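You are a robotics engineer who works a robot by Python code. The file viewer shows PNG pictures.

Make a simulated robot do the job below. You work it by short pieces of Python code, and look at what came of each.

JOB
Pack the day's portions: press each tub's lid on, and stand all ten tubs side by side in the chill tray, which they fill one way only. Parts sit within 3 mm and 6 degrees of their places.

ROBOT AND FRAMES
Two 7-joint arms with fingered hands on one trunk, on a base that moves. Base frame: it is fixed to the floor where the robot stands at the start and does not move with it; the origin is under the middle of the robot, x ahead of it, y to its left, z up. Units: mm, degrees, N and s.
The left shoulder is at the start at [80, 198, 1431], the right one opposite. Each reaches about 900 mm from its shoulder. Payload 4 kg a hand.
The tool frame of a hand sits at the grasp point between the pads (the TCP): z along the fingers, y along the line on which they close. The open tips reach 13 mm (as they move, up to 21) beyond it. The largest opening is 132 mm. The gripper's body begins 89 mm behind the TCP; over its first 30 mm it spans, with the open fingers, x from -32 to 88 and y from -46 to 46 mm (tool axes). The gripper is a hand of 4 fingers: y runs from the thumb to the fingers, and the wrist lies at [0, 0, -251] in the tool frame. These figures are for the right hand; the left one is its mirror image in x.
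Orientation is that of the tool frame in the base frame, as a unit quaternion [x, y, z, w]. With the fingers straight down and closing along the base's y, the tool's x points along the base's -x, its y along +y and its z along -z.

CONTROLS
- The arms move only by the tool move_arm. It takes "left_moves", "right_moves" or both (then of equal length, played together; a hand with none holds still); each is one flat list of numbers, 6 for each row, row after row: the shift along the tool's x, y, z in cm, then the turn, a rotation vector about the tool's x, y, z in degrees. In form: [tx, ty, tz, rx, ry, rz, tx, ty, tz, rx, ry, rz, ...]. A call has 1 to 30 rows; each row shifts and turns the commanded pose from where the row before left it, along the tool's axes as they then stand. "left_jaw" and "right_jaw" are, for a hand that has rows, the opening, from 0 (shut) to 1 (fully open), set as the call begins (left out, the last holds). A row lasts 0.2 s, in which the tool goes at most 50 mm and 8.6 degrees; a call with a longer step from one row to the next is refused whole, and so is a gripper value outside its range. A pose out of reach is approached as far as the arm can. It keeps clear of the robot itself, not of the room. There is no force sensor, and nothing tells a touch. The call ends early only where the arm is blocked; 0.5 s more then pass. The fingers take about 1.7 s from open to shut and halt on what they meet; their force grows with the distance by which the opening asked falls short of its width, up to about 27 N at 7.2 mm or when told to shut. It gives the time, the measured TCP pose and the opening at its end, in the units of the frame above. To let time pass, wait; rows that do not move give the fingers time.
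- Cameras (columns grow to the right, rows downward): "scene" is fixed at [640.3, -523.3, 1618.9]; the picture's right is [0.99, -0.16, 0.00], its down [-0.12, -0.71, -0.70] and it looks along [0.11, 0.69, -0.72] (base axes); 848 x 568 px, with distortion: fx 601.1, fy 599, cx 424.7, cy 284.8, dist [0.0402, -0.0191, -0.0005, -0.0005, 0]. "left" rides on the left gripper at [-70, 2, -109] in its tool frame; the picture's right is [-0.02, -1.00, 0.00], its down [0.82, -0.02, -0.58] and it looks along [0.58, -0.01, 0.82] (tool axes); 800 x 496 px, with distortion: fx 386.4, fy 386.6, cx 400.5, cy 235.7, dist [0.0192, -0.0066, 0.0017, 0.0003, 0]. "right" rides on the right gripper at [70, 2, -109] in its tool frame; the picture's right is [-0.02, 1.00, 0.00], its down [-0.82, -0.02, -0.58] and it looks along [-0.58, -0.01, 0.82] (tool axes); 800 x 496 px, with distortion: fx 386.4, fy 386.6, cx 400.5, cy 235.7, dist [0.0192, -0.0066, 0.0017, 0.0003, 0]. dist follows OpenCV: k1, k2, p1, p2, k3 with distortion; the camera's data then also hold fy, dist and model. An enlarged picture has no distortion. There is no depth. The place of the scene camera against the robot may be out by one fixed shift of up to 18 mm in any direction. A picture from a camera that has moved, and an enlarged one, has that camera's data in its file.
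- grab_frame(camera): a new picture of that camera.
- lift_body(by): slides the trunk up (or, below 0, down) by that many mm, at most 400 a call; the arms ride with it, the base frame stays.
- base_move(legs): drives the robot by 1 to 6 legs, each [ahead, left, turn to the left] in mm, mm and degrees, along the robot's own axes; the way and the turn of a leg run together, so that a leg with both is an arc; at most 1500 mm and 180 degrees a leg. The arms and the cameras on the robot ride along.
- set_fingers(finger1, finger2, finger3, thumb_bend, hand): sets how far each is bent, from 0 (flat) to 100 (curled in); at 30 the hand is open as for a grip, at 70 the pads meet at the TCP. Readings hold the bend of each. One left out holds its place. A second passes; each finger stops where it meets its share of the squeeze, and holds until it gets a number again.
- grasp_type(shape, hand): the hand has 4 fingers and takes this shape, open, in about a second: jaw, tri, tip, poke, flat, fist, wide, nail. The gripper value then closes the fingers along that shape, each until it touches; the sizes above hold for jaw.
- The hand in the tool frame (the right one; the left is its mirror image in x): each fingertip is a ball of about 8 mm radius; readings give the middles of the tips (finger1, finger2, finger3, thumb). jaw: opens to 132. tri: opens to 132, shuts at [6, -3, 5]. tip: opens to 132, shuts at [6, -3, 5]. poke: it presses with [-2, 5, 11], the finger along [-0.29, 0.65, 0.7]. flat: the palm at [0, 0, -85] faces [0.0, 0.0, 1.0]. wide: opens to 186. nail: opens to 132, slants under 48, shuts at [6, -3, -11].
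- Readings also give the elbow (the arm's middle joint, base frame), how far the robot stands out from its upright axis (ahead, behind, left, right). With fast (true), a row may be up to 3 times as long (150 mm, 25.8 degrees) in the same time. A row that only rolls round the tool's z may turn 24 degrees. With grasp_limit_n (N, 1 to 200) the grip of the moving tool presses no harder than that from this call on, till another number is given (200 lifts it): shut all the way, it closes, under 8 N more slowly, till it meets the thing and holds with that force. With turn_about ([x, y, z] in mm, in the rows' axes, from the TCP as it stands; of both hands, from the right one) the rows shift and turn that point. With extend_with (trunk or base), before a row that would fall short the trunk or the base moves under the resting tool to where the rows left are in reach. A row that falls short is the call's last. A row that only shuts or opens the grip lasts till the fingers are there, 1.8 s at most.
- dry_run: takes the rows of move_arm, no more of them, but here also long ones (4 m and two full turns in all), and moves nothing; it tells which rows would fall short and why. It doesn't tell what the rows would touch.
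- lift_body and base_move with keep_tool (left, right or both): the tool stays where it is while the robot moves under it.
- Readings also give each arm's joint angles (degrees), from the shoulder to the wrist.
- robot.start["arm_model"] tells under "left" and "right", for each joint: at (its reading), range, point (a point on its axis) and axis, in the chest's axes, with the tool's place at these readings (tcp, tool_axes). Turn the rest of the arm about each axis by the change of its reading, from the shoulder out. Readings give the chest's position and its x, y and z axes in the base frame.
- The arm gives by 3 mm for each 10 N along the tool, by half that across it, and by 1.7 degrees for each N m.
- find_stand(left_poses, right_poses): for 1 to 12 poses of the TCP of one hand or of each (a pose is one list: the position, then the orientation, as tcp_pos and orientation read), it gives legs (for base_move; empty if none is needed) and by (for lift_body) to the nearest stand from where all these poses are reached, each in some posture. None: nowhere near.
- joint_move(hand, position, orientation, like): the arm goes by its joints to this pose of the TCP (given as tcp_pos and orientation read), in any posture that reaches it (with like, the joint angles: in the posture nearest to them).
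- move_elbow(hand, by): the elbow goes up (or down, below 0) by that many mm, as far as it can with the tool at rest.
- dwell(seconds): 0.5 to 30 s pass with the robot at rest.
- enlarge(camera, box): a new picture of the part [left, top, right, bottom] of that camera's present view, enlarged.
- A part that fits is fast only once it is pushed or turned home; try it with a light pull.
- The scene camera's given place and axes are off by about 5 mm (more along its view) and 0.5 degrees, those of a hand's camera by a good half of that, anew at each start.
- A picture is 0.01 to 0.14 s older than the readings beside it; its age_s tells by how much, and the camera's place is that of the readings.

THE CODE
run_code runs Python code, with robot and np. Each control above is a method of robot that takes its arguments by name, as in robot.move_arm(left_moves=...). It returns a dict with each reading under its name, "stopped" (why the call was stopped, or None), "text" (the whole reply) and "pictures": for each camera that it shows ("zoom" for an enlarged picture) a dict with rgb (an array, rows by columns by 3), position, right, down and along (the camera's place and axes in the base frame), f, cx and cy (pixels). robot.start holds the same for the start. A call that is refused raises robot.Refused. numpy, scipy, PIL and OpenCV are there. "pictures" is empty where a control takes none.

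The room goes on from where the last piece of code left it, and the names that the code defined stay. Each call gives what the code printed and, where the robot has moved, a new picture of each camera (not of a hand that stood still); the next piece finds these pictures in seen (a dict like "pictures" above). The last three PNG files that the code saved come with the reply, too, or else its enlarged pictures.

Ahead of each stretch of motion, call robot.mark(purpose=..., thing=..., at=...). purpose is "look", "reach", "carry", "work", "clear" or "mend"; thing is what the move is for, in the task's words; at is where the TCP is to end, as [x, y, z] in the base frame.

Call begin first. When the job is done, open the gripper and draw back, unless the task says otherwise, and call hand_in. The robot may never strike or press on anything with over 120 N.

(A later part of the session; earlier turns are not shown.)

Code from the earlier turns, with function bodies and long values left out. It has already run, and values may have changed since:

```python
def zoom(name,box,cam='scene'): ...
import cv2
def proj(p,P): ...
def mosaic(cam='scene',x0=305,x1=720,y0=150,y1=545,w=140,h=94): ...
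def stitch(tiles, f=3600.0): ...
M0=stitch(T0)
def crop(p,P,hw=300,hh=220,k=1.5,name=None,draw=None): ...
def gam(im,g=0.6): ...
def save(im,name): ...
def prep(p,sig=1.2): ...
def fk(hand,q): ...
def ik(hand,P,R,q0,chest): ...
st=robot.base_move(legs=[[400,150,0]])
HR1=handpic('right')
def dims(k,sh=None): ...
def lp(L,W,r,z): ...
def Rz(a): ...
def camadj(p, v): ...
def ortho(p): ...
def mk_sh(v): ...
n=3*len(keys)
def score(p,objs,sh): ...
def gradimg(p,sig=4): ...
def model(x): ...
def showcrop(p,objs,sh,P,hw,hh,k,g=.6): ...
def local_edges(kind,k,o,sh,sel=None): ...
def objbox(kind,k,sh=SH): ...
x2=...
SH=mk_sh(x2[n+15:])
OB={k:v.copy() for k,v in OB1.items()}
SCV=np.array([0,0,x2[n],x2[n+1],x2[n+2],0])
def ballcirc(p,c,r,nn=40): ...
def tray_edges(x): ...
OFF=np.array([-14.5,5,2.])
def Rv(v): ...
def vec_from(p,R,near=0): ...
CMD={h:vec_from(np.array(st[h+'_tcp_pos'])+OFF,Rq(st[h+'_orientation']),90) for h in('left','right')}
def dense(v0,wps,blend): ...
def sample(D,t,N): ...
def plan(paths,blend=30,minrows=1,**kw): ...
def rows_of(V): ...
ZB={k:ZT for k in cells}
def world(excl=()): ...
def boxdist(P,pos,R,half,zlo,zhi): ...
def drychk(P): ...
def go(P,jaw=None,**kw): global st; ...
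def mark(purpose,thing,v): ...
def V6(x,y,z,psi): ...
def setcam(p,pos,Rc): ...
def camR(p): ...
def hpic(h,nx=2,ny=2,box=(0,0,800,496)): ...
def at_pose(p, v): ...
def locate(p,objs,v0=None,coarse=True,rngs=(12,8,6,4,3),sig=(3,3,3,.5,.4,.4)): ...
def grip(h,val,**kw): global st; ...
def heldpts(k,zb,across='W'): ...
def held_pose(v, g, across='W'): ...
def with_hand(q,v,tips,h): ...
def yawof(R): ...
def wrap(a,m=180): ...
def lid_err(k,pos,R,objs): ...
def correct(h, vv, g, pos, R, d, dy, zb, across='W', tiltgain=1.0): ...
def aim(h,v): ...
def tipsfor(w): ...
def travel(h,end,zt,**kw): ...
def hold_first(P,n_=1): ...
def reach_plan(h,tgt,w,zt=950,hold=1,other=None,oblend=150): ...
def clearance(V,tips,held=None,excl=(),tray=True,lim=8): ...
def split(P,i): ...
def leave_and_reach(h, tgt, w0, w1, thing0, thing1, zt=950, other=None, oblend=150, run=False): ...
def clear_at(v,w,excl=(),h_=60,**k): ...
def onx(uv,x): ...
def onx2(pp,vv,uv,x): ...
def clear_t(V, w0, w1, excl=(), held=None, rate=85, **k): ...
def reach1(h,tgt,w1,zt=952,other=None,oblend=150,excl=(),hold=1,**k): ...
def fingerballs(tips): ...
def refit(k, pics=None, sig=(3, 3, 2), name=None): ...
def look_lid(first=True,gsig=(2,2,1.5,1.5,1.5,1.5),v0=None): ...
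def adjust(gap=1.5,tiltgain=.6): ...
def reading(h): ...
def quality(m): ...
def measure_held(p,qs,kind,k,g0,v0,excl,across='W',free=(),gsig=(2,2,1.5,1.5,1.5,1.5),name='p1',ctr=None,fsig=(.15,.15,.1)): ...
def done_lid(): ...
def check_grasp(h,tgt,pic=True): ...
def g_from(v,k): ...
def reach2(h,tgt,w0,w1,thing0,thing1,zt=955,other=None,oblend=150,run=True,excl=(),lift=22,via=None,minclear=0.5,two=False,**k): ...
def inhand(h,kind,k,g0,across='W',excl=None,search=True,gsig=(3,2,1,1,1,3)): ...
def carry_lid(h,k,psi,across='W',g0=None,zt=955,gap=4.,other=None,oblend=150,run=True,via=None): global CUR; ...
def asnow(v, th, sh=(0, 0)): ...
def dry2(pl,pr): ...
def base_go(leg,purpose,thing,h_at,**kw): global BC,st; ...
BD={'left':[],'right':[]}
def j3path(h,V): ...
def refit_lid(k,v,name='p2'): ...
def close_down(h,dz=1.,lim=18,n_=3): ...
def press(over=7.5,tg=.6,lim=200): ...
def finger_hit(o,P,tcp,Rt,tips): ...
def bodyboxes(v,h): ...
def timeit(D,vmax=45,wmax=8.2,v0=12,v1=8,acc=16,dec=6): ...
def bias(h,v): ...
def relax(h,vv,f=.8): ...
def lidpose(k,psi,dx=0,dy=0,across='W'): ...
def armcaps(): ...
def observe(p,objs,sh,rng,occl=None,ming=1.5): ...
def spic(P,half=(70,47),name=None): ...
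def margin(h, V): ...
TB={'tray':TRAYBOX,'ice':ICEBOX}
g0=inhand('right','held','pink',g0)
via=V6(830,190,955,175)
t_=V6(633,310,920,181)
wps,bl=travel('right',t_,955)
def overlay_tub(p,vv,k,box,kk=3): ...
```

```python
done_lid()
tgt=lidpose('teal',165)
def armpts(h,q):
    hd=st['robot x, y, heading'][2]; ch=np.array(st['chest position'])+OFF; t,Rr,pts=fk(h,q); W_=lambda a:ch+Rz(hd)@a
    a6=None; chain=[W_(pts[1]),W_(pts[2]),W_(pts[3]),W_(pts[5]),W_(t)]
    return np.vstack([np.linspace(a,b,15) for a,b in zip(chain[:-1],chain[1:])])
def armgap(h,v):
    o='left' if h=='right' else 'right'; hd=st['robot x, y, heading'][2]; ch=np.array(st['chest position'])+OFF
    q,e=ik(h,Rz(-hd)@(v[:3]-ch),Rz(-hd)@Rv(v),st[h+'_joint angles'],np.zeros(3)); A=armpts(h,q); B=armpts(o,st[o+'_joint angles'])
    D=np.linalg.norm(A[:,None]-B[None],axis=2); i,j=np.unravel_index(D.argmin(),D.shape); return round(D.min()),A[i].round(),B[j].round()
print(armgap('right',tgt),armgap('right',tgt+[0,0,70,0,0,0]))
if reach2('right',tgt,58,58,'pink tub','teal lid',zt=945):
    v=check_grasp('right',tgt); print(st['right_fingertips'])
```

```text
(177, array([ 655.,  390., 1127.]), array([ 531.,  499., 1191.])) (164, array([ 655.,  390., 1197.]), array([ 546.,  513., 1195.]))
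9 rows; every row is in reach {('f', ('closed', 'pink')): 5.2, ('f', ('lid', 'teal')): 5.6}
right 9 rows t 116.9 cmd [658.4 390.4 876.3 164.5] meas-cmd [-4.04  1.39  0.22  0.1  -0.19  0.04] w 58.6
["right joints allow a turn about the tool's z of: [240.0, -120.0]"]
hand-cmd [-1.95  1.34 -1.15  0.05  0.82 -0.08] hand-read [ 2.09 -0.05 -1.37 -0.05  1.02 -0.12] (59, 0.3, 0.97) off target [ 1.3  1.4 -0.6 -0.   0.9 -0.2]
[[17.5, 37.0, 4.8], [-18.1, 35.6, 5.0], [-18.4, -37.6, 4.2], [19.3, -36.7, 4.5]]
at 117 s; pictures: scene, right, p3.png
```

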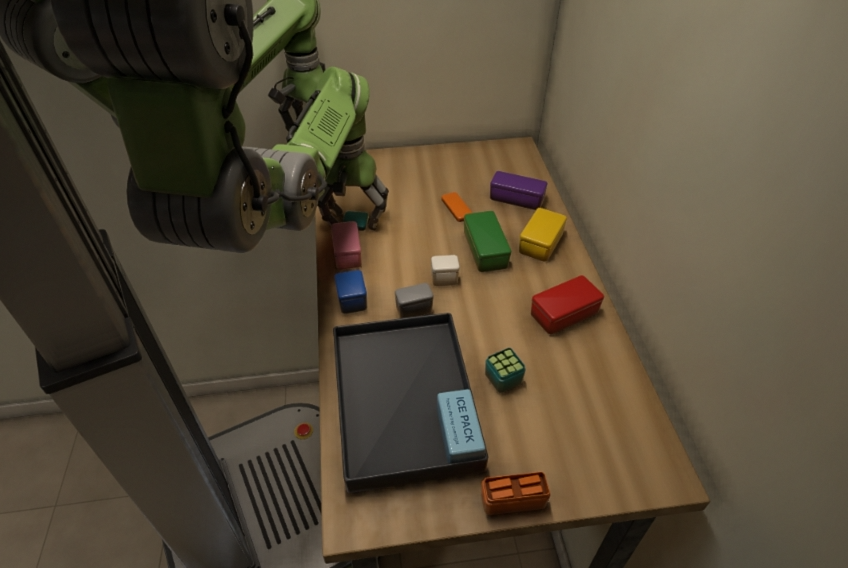

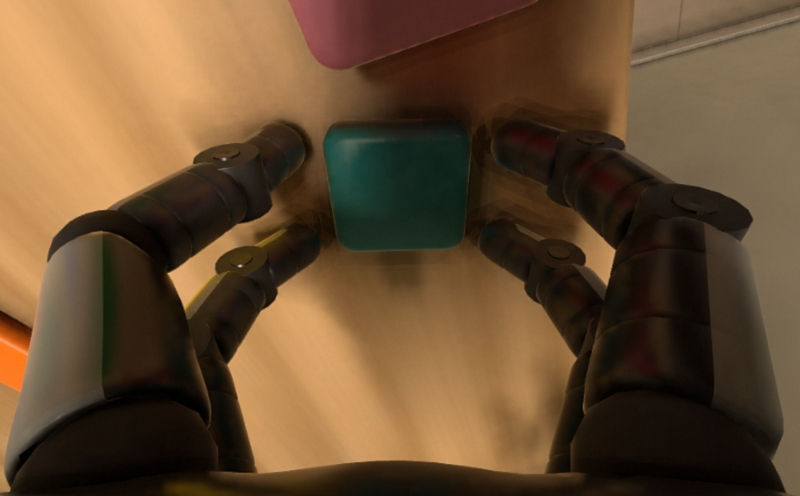

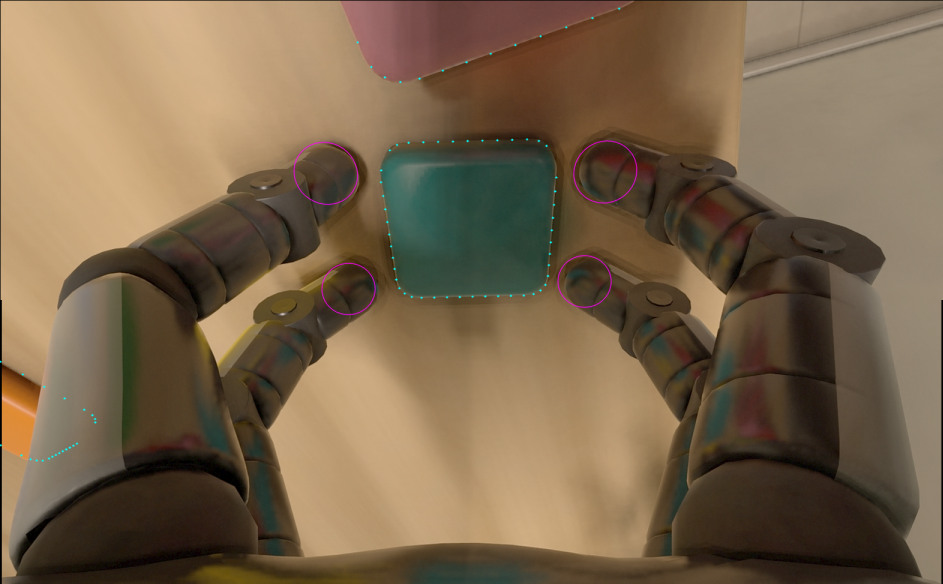

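```python
g0=g_from(v,'teal'); g0[1]=0.8
grip('right',0,grasp_limit_n=22)
g0=inhand('right','held','teal',g0,gsig=(1.5,1.5,1,1,1,2)); g0[3:5]=0; g0[2]=np.clip(g0[2]+.5,10.5,12)
via=V6(830,200,955,135)
if 36<st['right_gripper_width']<45 and carry_lid('right','teal',108,'W',g0=g0,zt=955,gap=4.5,via=via):
    if st['right_gripper_width']>35: look_lid(gsig=(1.5,1,.7,.6,.6,1))
```

```text
t 118.3 w 41.8 [[18.3, 28.5, 5.8], [-18.7, 29.1, 4.7], [-17.4, -27.6, 4.0], [18.8, -26.7, 3.6]] None
in hand [ 1.64  1.77 10.1   0.34  0.54  1.42] (35, 0.28, 0.91)
17 rows; every row is in reach {('f', ('tub', 'teal')): 0.2, ('h', ('tub', 'teal')): 3.0}
at 118 s; pictures: scene, right, p3.png
```

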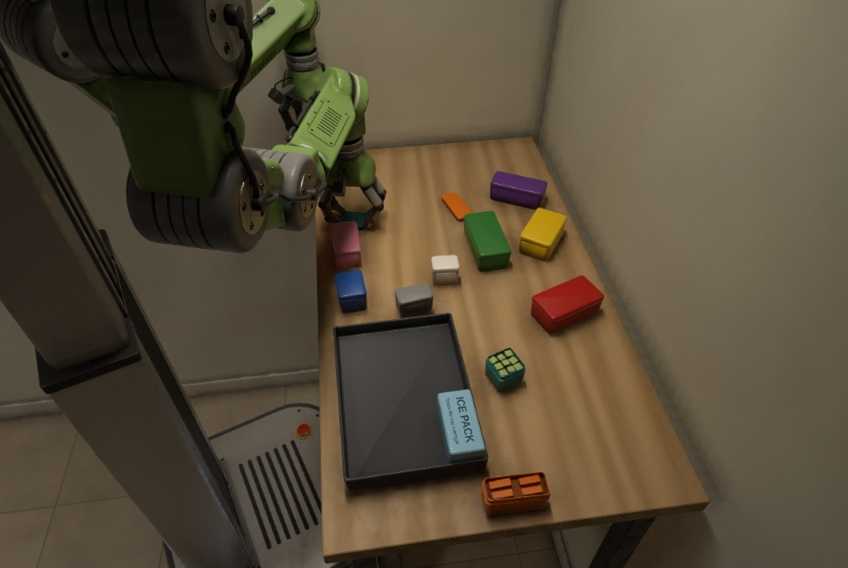

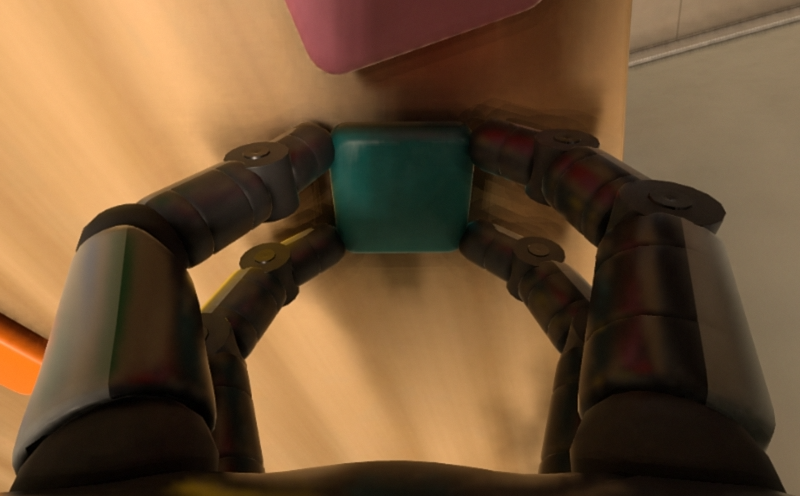

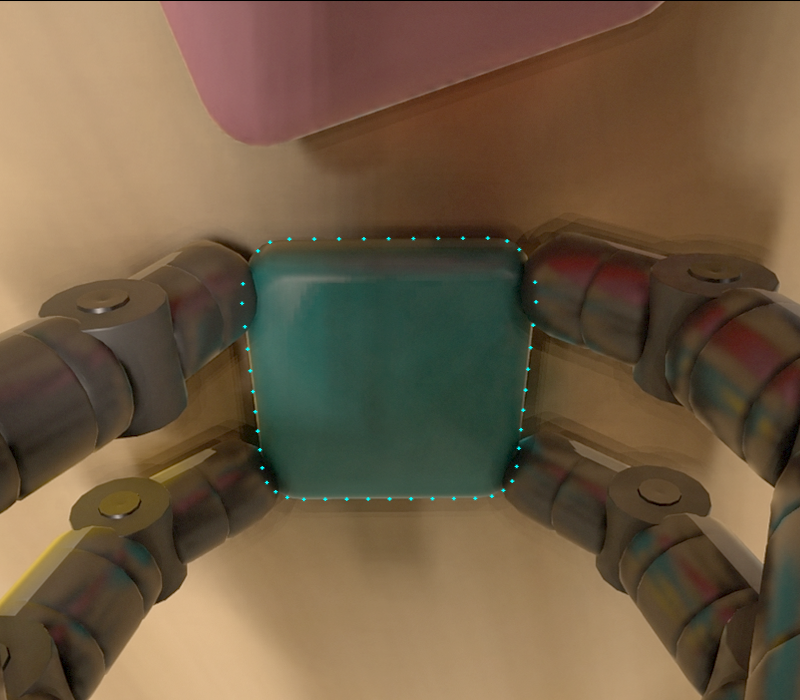

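```python
if carry_lid('right','teal',108,'W',g0=g0,zt=955,gap=5.2,via=via):
    if st['right_gripper_width']>35: look_lid(gsig=(1.5,1,.7,.6,.6,1))
```

```text
17 rows; every row is in reach {('f', ('tub', 'teal')): 0.8, ('h', ('tub', 'teal')): 3.7}
right 17 rows t 122.1 cmd [851.1 -16.2 921.5 109.9] meas-cmd [-3.34 -1.14  0.17 -0.08 -0.23  0.18] w 41.8
["right joints allow a turn about the tool's z of: [160.0, -110.0]"]
scores [(62, 0.0), (61, 0.5), (61, 0.8), (61, 0.8), (61, 0.5), (60, 0.6), (58, 0.8), (55, 2.2)]
hand-cmd [-2.09 -1.17  0.71 -0.08 -0.13 -0.04] hand-read [ 1.25 -0.03  0.54 -0.01  0.1  -0.23] g [ 0.95  1.67 11.28  0.11 -0.31  1.14] free [0.11 0.03 0.  ] (155, 0.18, 0.97) sd [0.13 0.21 0.35]
to go: xy [-1.72  1.1 ] lid bottom over table 46.95 yaw -0.15 tilt [-0.46  0.03]
at 122 s; pictures: scene, right, p1.png, p2.png
```

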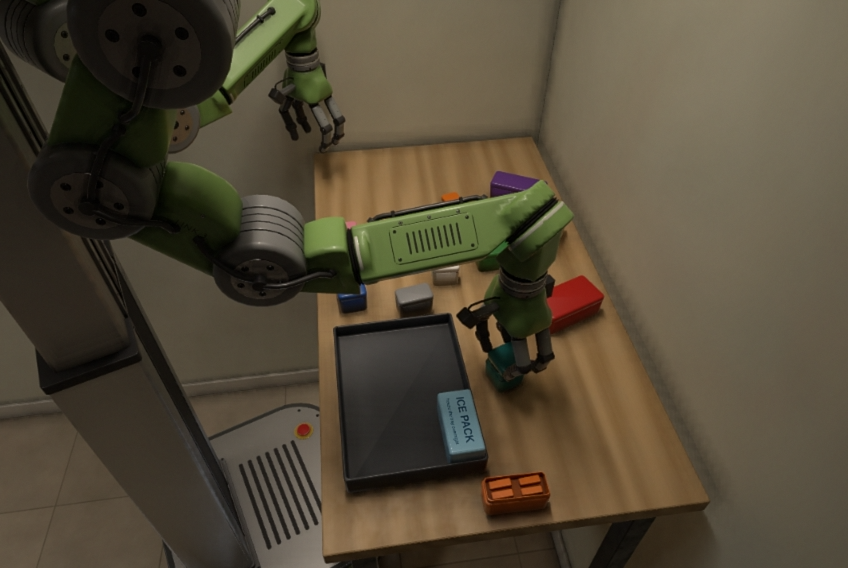

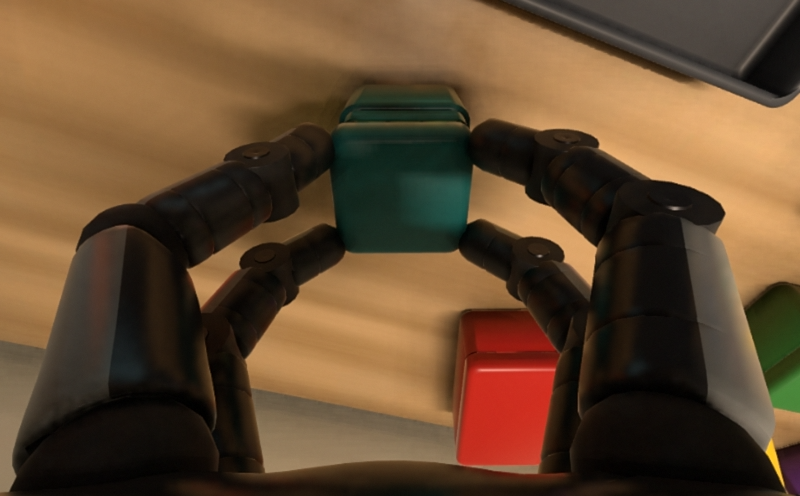

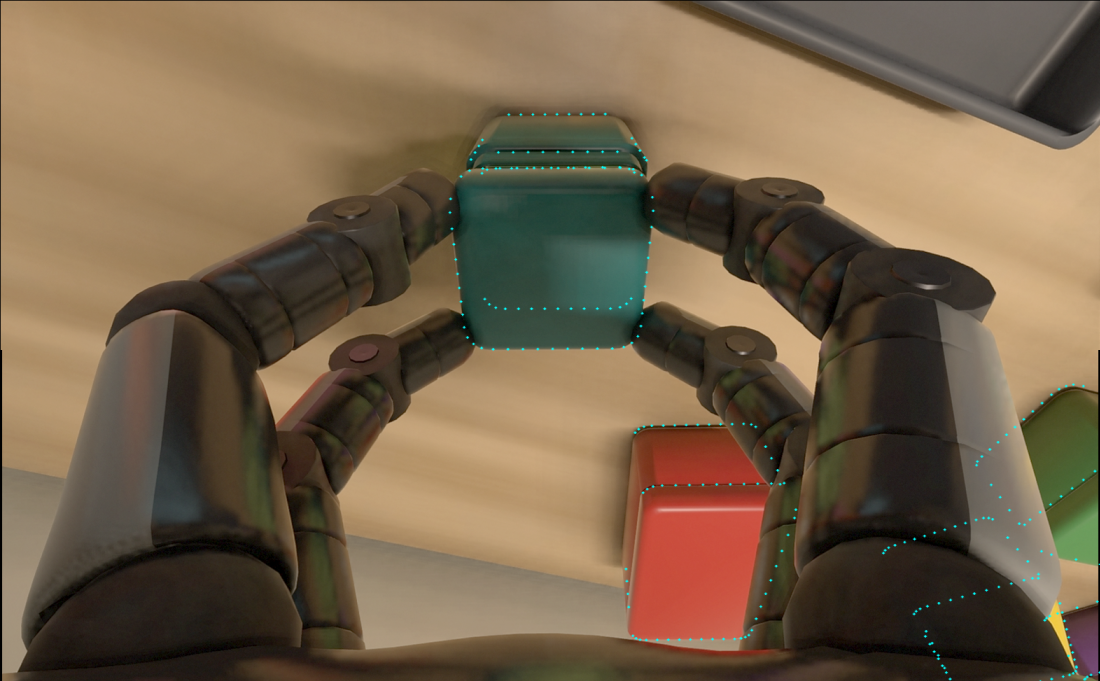

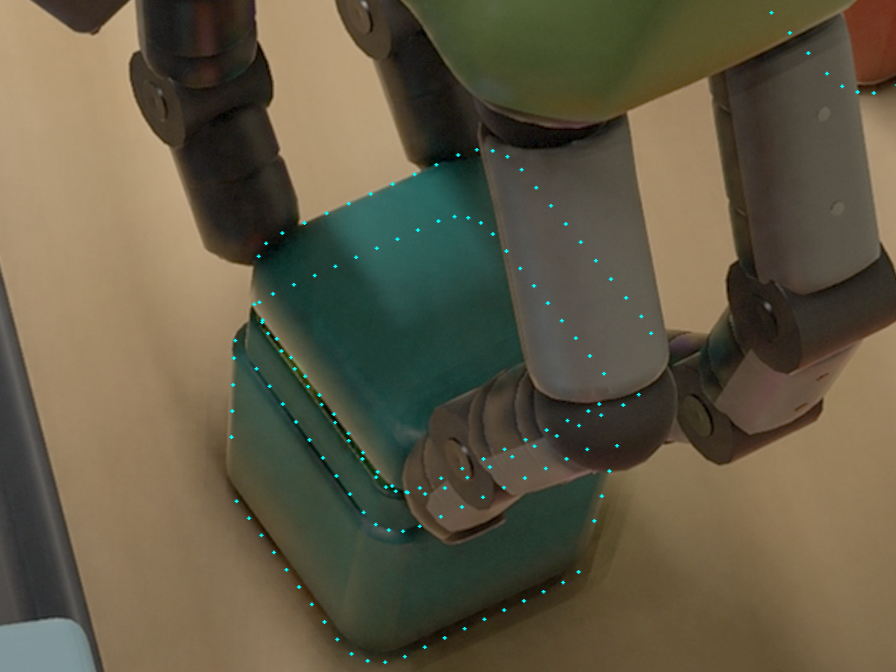

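```python
press(lim=22)
```

```text
step [ -0.87   0.21 -19.68  -0.15   0.02   0.28]
right 9 rows t 124.3 cmd [850.3 -15.9 907.8 109.7] meas-cmd [-2.97 -1.16  1.15  0.3  -0.25 -0.1 ] w 42.2
["right joints allow a turn about the tool's z of: [190.0, -110.0]"]
scores [(44, 0.0), (44, 0.1), (44, 0.3), (43, 0.2), (43, 0.1), (42, 0.3), (42, 0.2), (34, 1.0)]
hand-cmd [-3.08 -1.27  1.8   0.49 -0.18 -0.3 ] hand-read [-0.1  -0.11  0.65  0.19  0.08 -0.21] g [ 0.51  1.52 11.12  0.02 -0.96  1.18] free [0.71 0.53 0.02] (123, 0.2, 0.97) sd [0.19 0.31 0.47]
to go: xy [0.29 1.5 ] lid bottom over table 34.52 yaw -0.52 tilt [-1.03 -0.25]
at 124 s; pictures: scene, right, p1.png, p2.png
```

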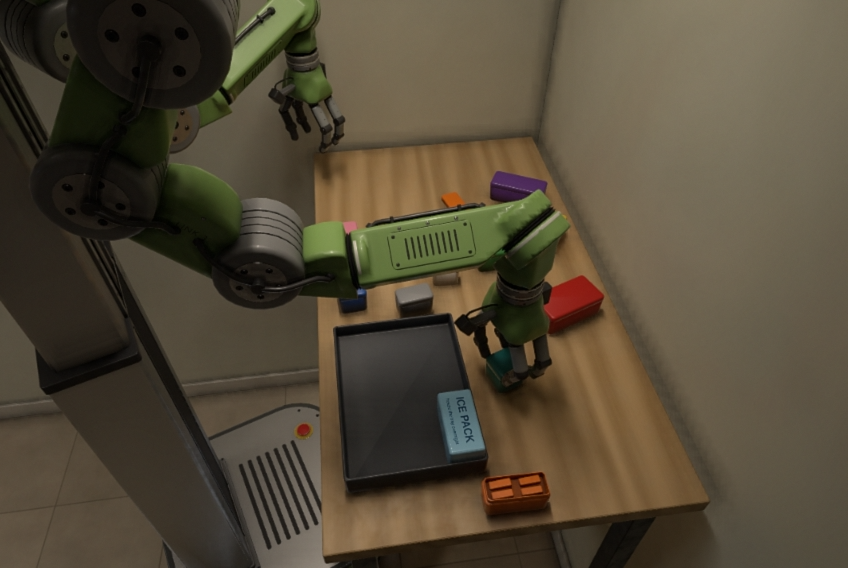

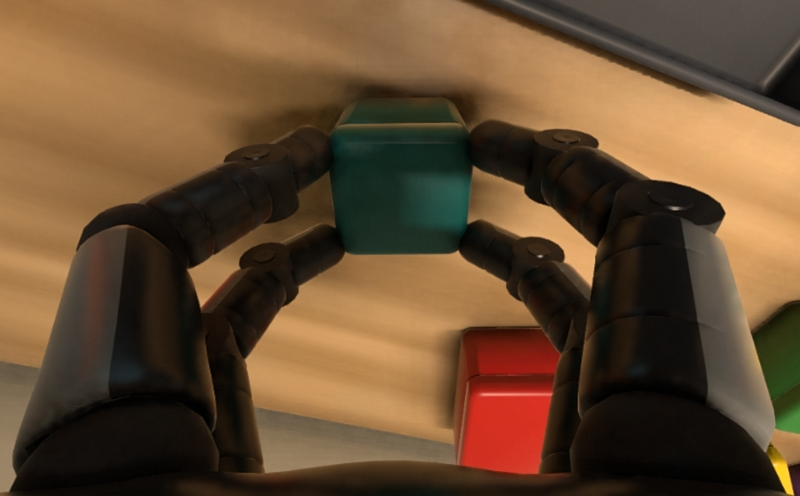

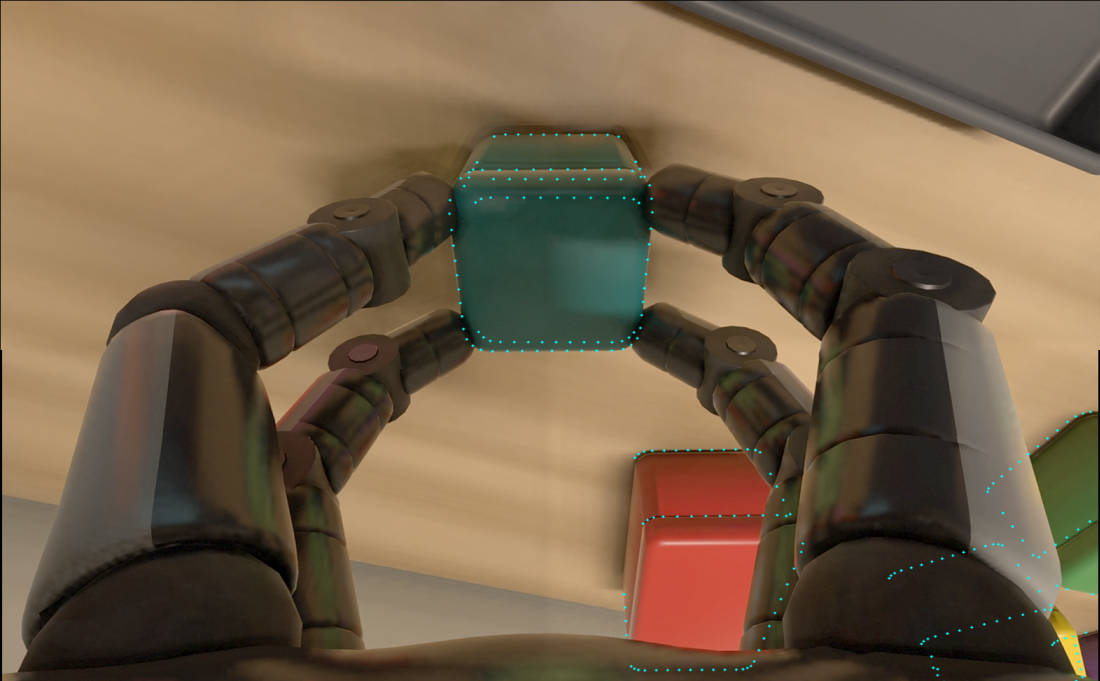

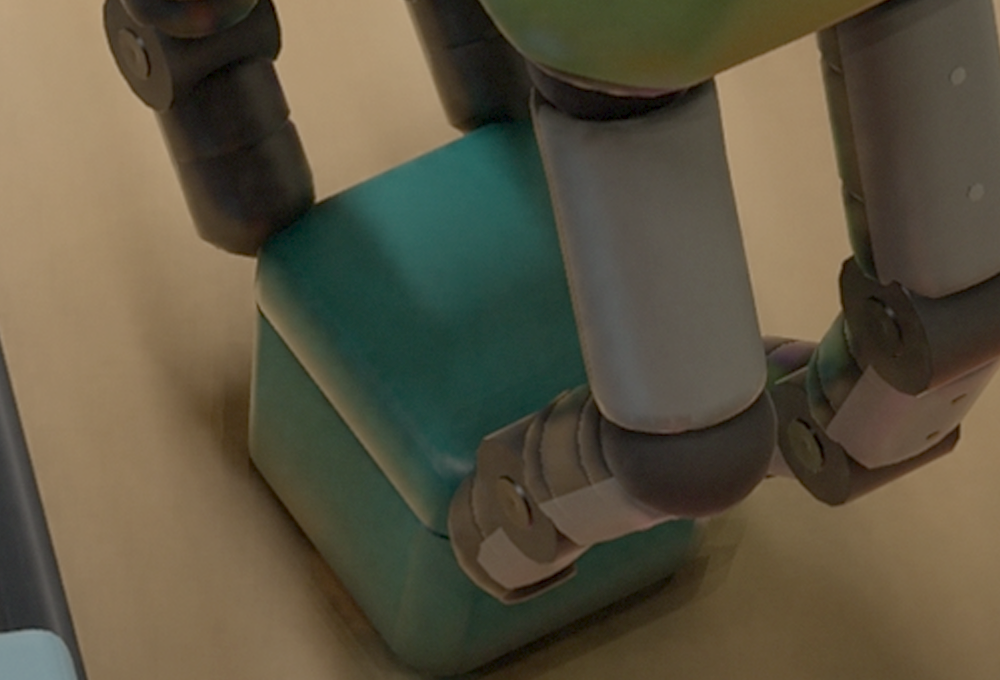

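```python
done_lid()
tgt=lidpose('orange',15); tgt[2]+=.3
if reach2('right',tgt,55,55,'teal tub','orange lid',zt=952):
    v=check_grasp('right',tgt); print(st['right_fingertips'])
```

```text
19 rows; every row is in reach {('f', ('closed', 'teal')): 2.8}
right 19 rows t 129.6 cmd [861.8 401.2 876.5  14.5] meas-cmd [-4.94  2.69  0.38  0.27 -0.26  0.07] w 54.9
["right joints allow a turn about the tool's z of: [110.0, -240.0]"]
hand-cmd [-5.34  1.13 -0.32  0.21 -0.59  0.13] hand-read [-0.4  -1.56 -0.7  -0.05 -0.33  0.06] (112, 0.29, 0.96) off target [-2.   1.1  0.2  0.2 -0.5  0. ]
[[17.8, 34.9, 5.0], [-18.0, 35.3, 6.9], [-17.5, -35.2, 4.5], [18.1, -34.0, 5.1]]
at 130 s; pictures: scene, right, p3.png
```

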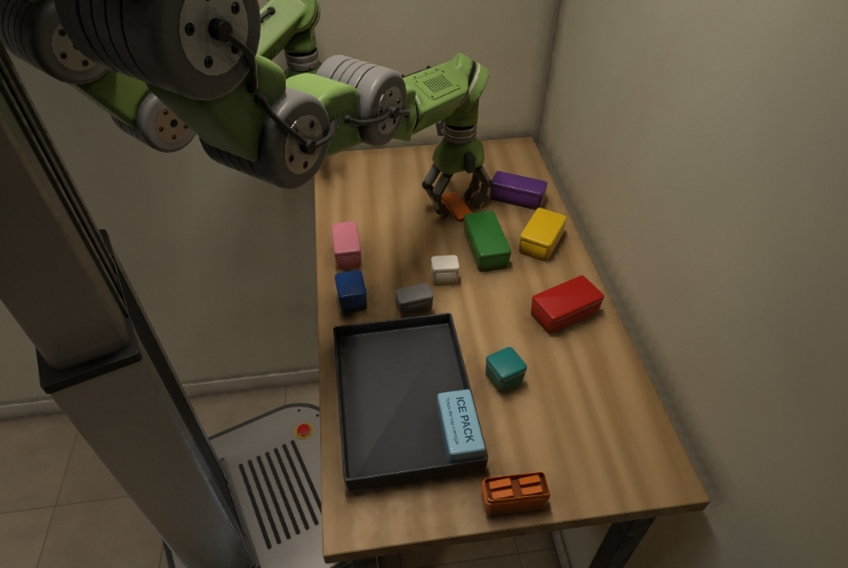

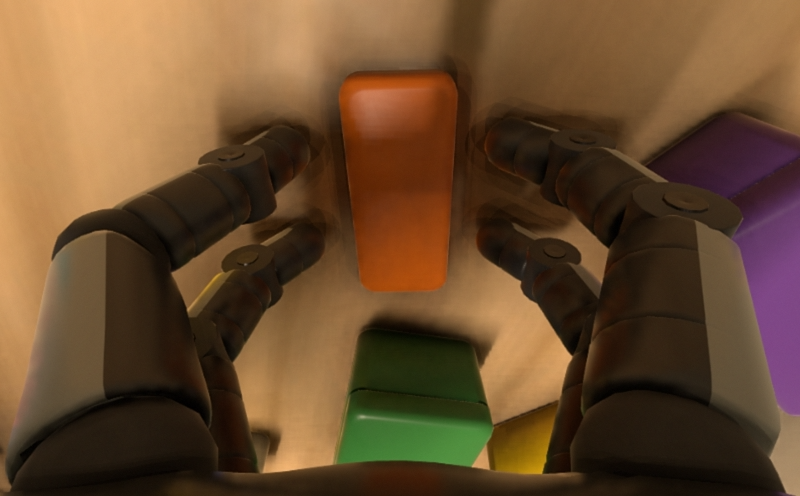

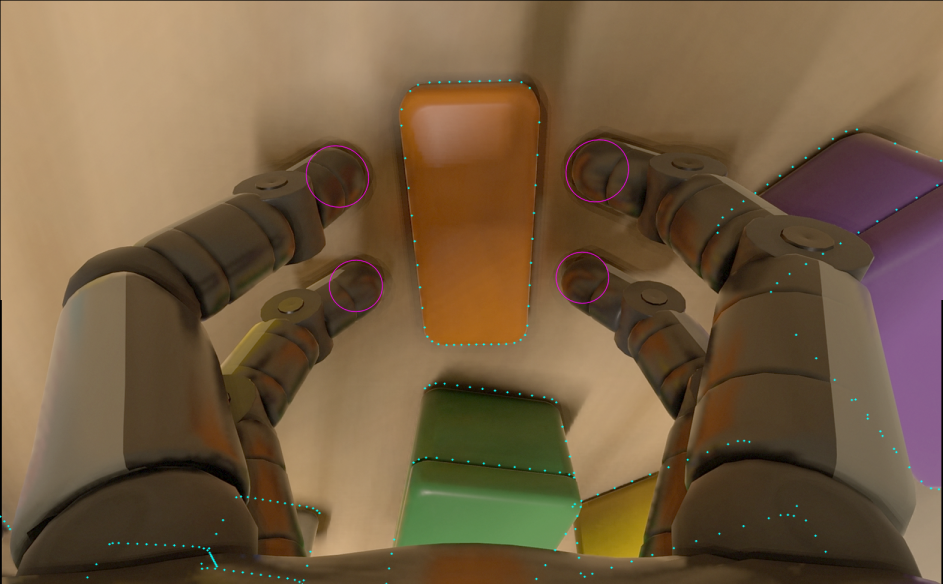

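```python
for k in ['pink','blue','gray','white','teal','red','yellow','green']: refit(k,sig=(1.5,1.5,1))
T1=mosaic(x0=320,x1=500,y0=300,y1=490); M1=prep(camadj(ortho(stitch(T1)),SCV),1.5)
g0=g_from(v,'orange'); g0[1]=0.8
grip('right',0,grasp_limit_n=22)
g0=inhand('right','held','orange',g0,gsig=(1.5,1.5,1,1,1,2)); g0[3:5]=0; g0[2]=np.clip(g0[2]+.5,10.5,12)
t_=V6(809,-203,909,87.4); print(clear_at(t_,30,tray=TB,excl=[('tub','orange')]))
via=V6(880,0,962,60)
if 25<st['right_gripper_width']<33 and carry_lid('right','orange',87,'W',g0=g0,zt=962,gap=5.2,via=via):
    if st['right_gripper_width']>22: look_lid(gsig=(1.5,1,.7,.6,.6,1))
```

```text
refit pink [ 0.43  0.65 -0.55] [0.06 0.12 0.13] (69, 0.24, 1.0)
refit blue [-0.04 -0.05 -0.03] [0.07 0.1  0.22] (60, 0.18, 1.0)
refit gray [0.61 0.07 0.08] [0.07 0.09 0.32] (48, 0.23, 1.0)
refit white [0.19 0.38 0.46] [0.07 0.1  0.38] (60, 0.15, 0.98)
refit teal [ 0.01 -0.22  0.62] [0.06 0.07 0.27] (75, 0.21, 1.0)
refit red [-1.36 -0.8  -0.48] [0.08 0.08 0.14] (76, 0.34, 0.99)
refit yellow [-0.01 -0.09 -0.  ] [0.09 0.11 0.16] (60, 0.14, 1.0)
refit green [-0.01  0.04 -0.01] [0.08 0.12 0.12] (68, 0.18, 0.97)
t 131.7 w 30.5 [[17.6, 23.2, 4.6], [-17.4, 22.5, 4.7], [-17.1, -21.4, 4.7], [17.6, -22.4, 5.0]] None
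in hand [-1.25  1.48 10.68 -0.13  1.3  -0.07] (41, 0.45, 0.98)
{('f', 'ice'): 3.7}
21 rows; every row is in reach {('f', ('tub', 'orange')): 2.7, ('h', ('tub', 'orange')): 3.7}
right 21 rows t 136.4 cmd [ 811.1 -204.5  922.    87.3] meas-cmd [-2.86 -0.45  0.58  0.33 -0.1   0.2 ] w 30.5
["right joints allow a turn about the tool's z of: [260.0, -100.0]"]
scores [(46, 0.0), (46, 0.0), (44, 0.5), (43, 1.9), (39, 1.9), (39, 2.1), (38, 2.1), (38, 0.9)]
hand-cmd [-2.07  0.32 -0.83  0.16  0.17  0.16] hand-read [ 0.79  0.77 -1.41 -0.18  0.28 -0.03] g [-2.07  1.52 11.99 -0.01  0.23  0.12] free [ 0.02 -0.05  0.01] (101, 0.21, 0.99) sd [0.13 0.19 0.48]
to go: xy [-1.91 -0.45] lid bottom over table 45.21 yaw 0.08 tilt [ 0.31 -0.29]
at 136 s; pictures: scene, right, p3.png, p1.png, p2.png
```

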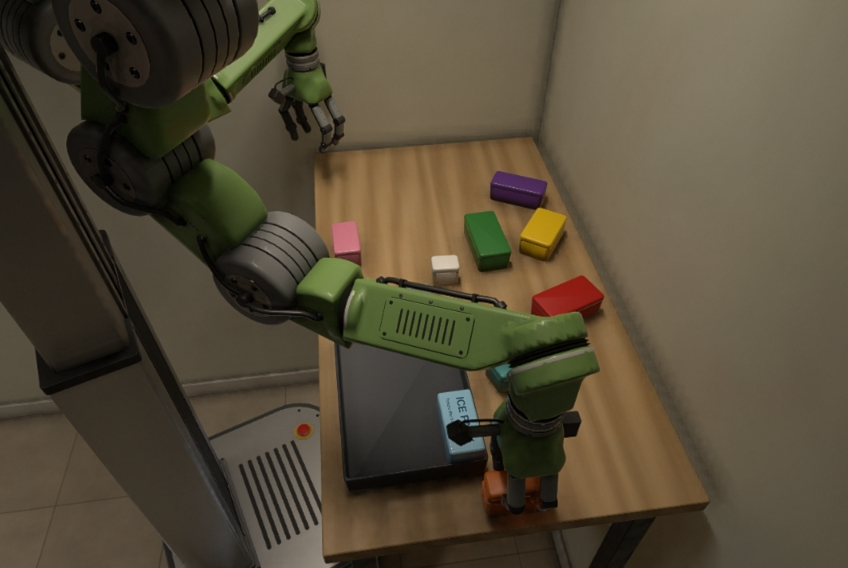

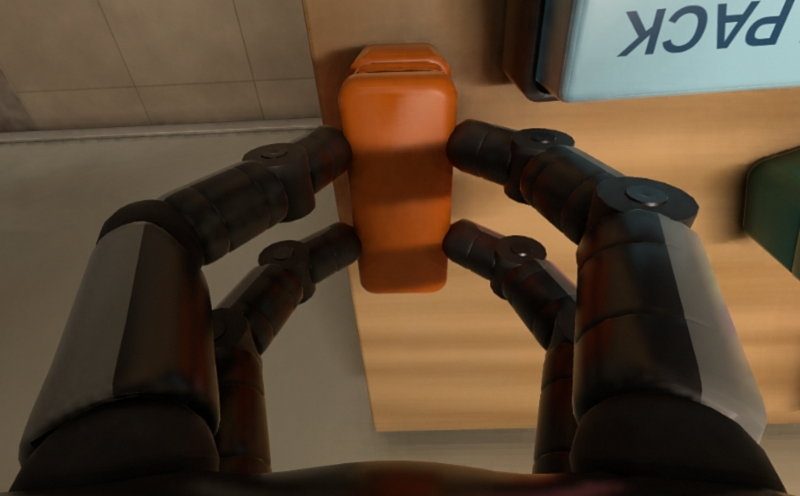

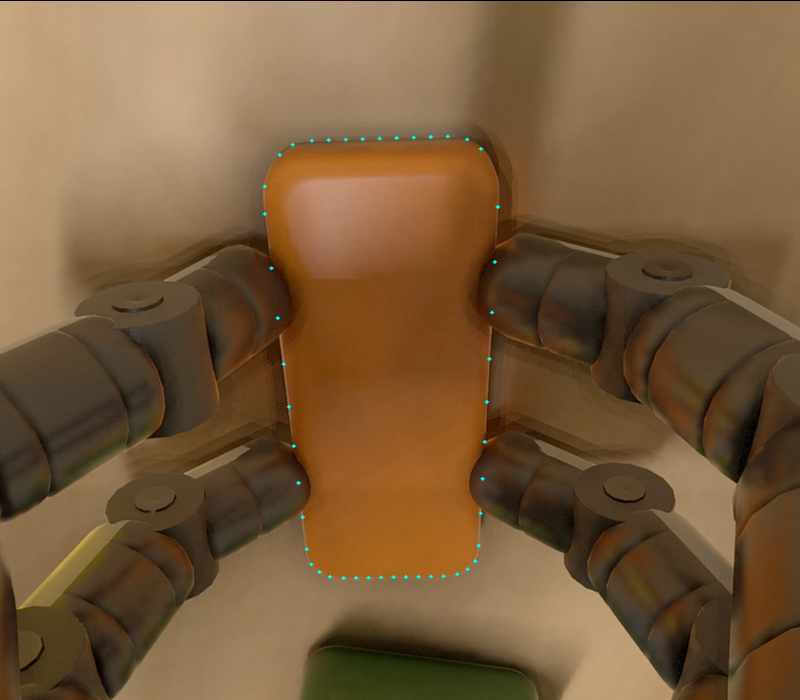

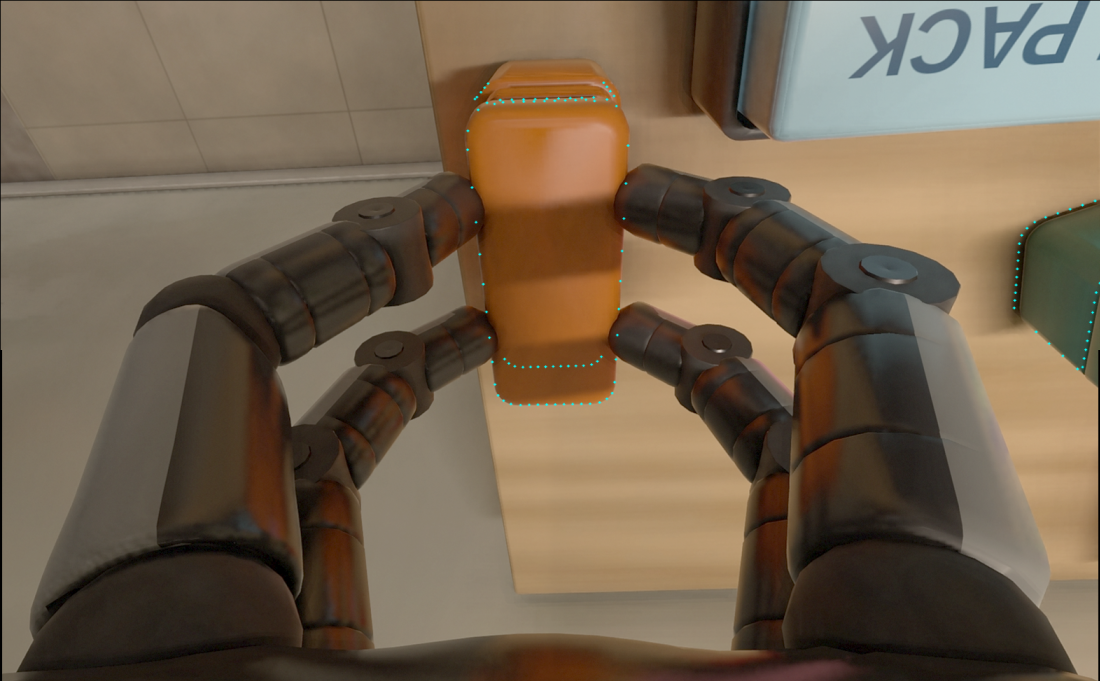

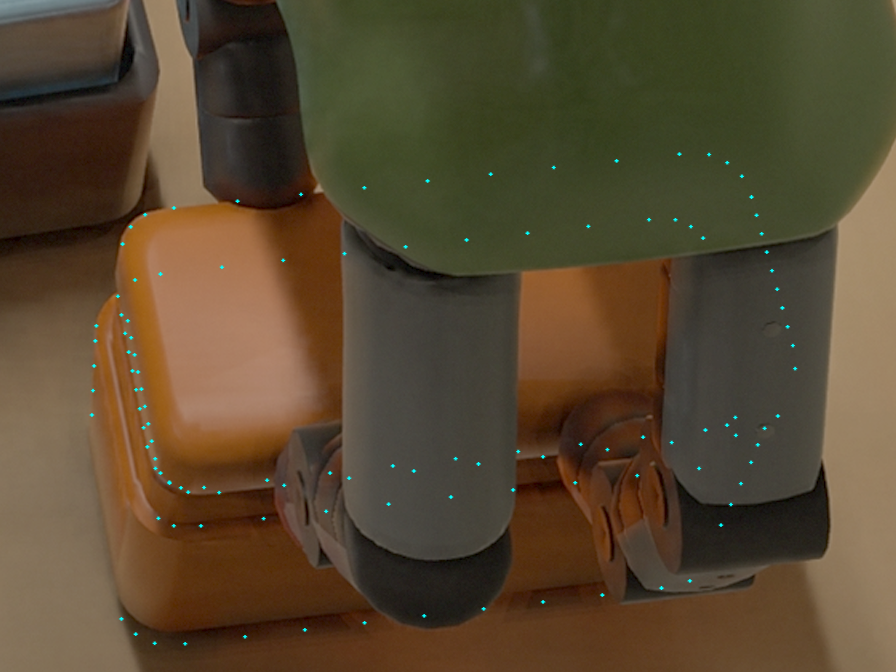

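```python
press(lim=22)
```

```text
step [ -1.14  -0.18 -19.12   0.08  -0.18  -0.19]
right 9 rows t 138.6 cmd [ 809.9 -204.6  908.9   87.3] meas-cmd [-2.22 -0.57  1.1   0.02 -0.05 -0.07] w 30.6
["right joints allow a turn about the tool's z of: [260.0, -100.0]"]
scores [(34, 0.0), (33, 0.0), (33, 0.3), (33, 0.3), (32, 0.3), (28, 1.2), (28, 1.2), (26, 1.3)]
hand-cmd [-2.32  0.02 -0.08  0.07 -0.34  0.1 ] hand-read [-0.1   0.59 -1.18  0.05 -0.29  0.17] g [-1.83  1.46 11.35 -0.06  0.95  0.28] free [ 0.68 -0.14  0.  ] (70, 0.15, 0.99) sd [0.49 0.52 0.99]
to go: xy [0.33 0.14] lid bottom over table 33.47 yaw 0.23 tilt [0.78 0.31]
at 139 s; pictures: scene, right, p1.png, p2.png
```

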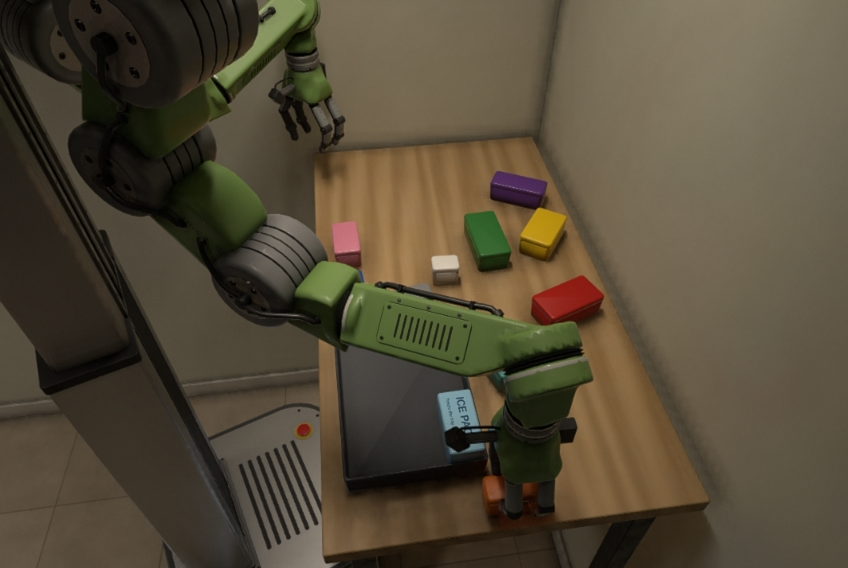

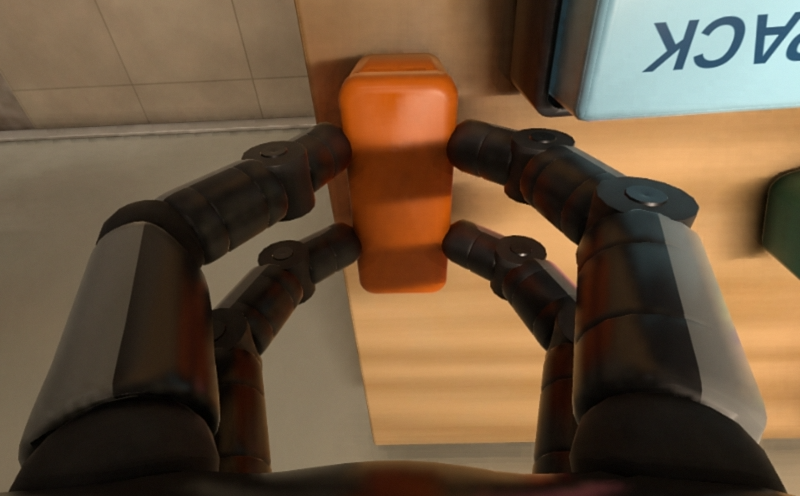

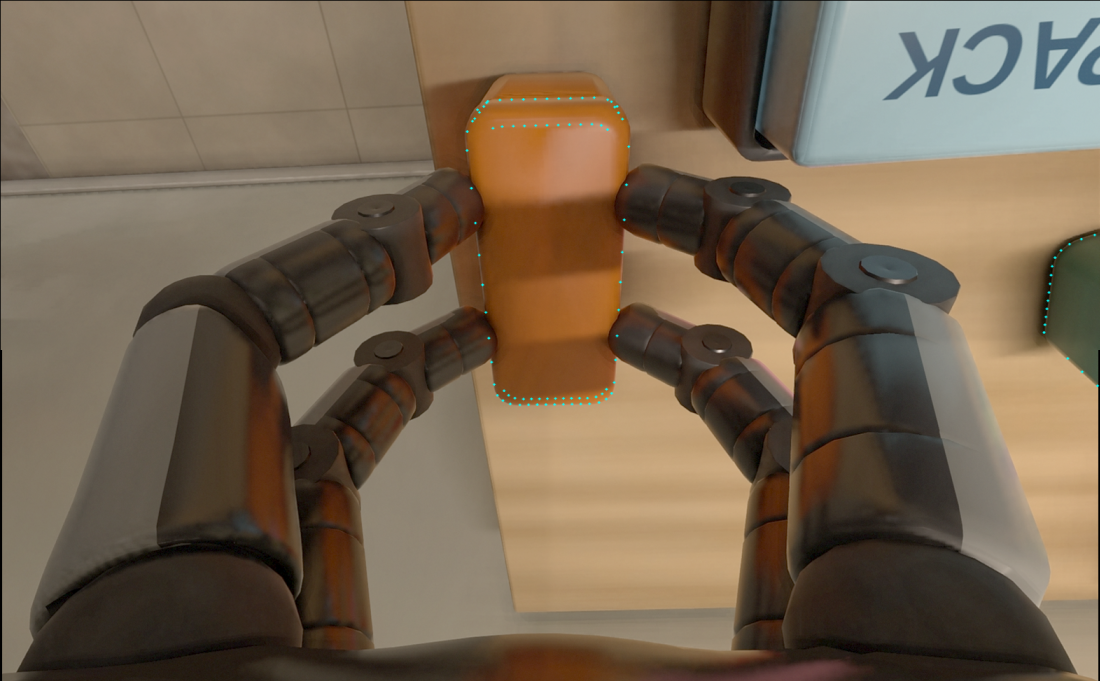

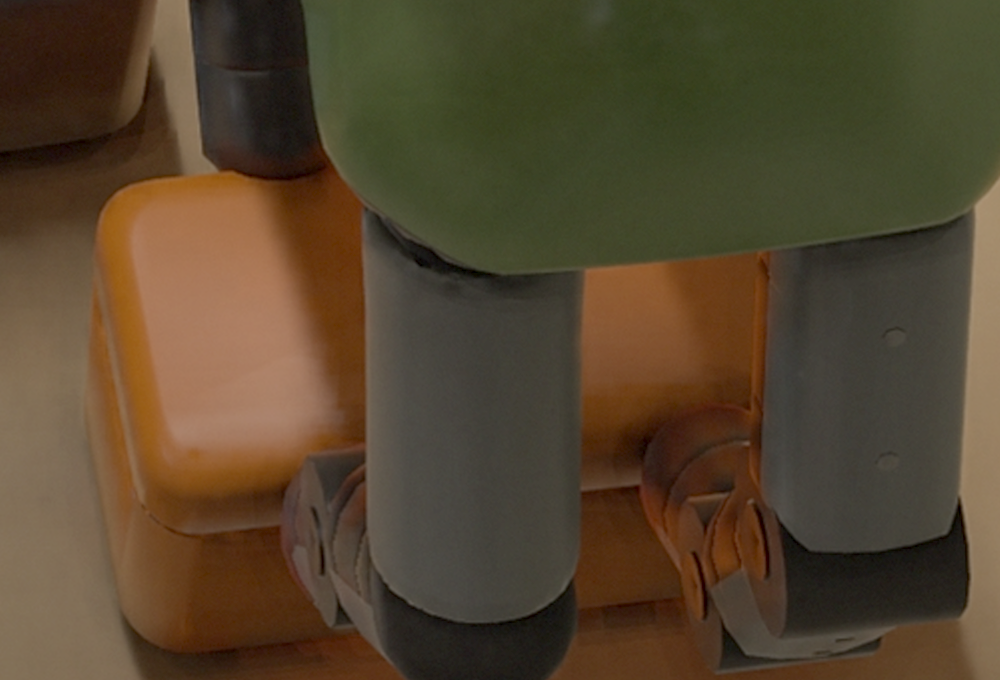

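```python
done_lid(); G_OR=np.array([-1.95,1.5,11.6,0,0,.2])
HR1c=camadj(HR1,x2[n+3:n+9]); Mc=camadj(M0,SCV)
save(np.hstack([gam(crop(HR1c,[775,90,885],150,130,2.2)['rgb'],.4),gam(crop(HR1c,[745,-65,885],150,130,2.2)['rgb'],.4)]),'p1')
save(np.vstack([np.hstack([gam(crop(M1,P_,110,90,2.8)['rgb'],.4) for P_ in([608,92,885],[778,92,885])]),np.hstack([gam(crop(M1,P_,110,90,2.8)['rgb'],.4) for P_ in([608,-155,890],[775,-155,895])])]),'p2')
a=zoom('z1',[490,0,660,130],'right'); save(gam(a['rgb'],.45),'p3')
```

```text
z1 (499, 800, 3) 1489.4 -267.9 904.5
at 139 s; pictures: p2.png, z1.png, p3.png
```

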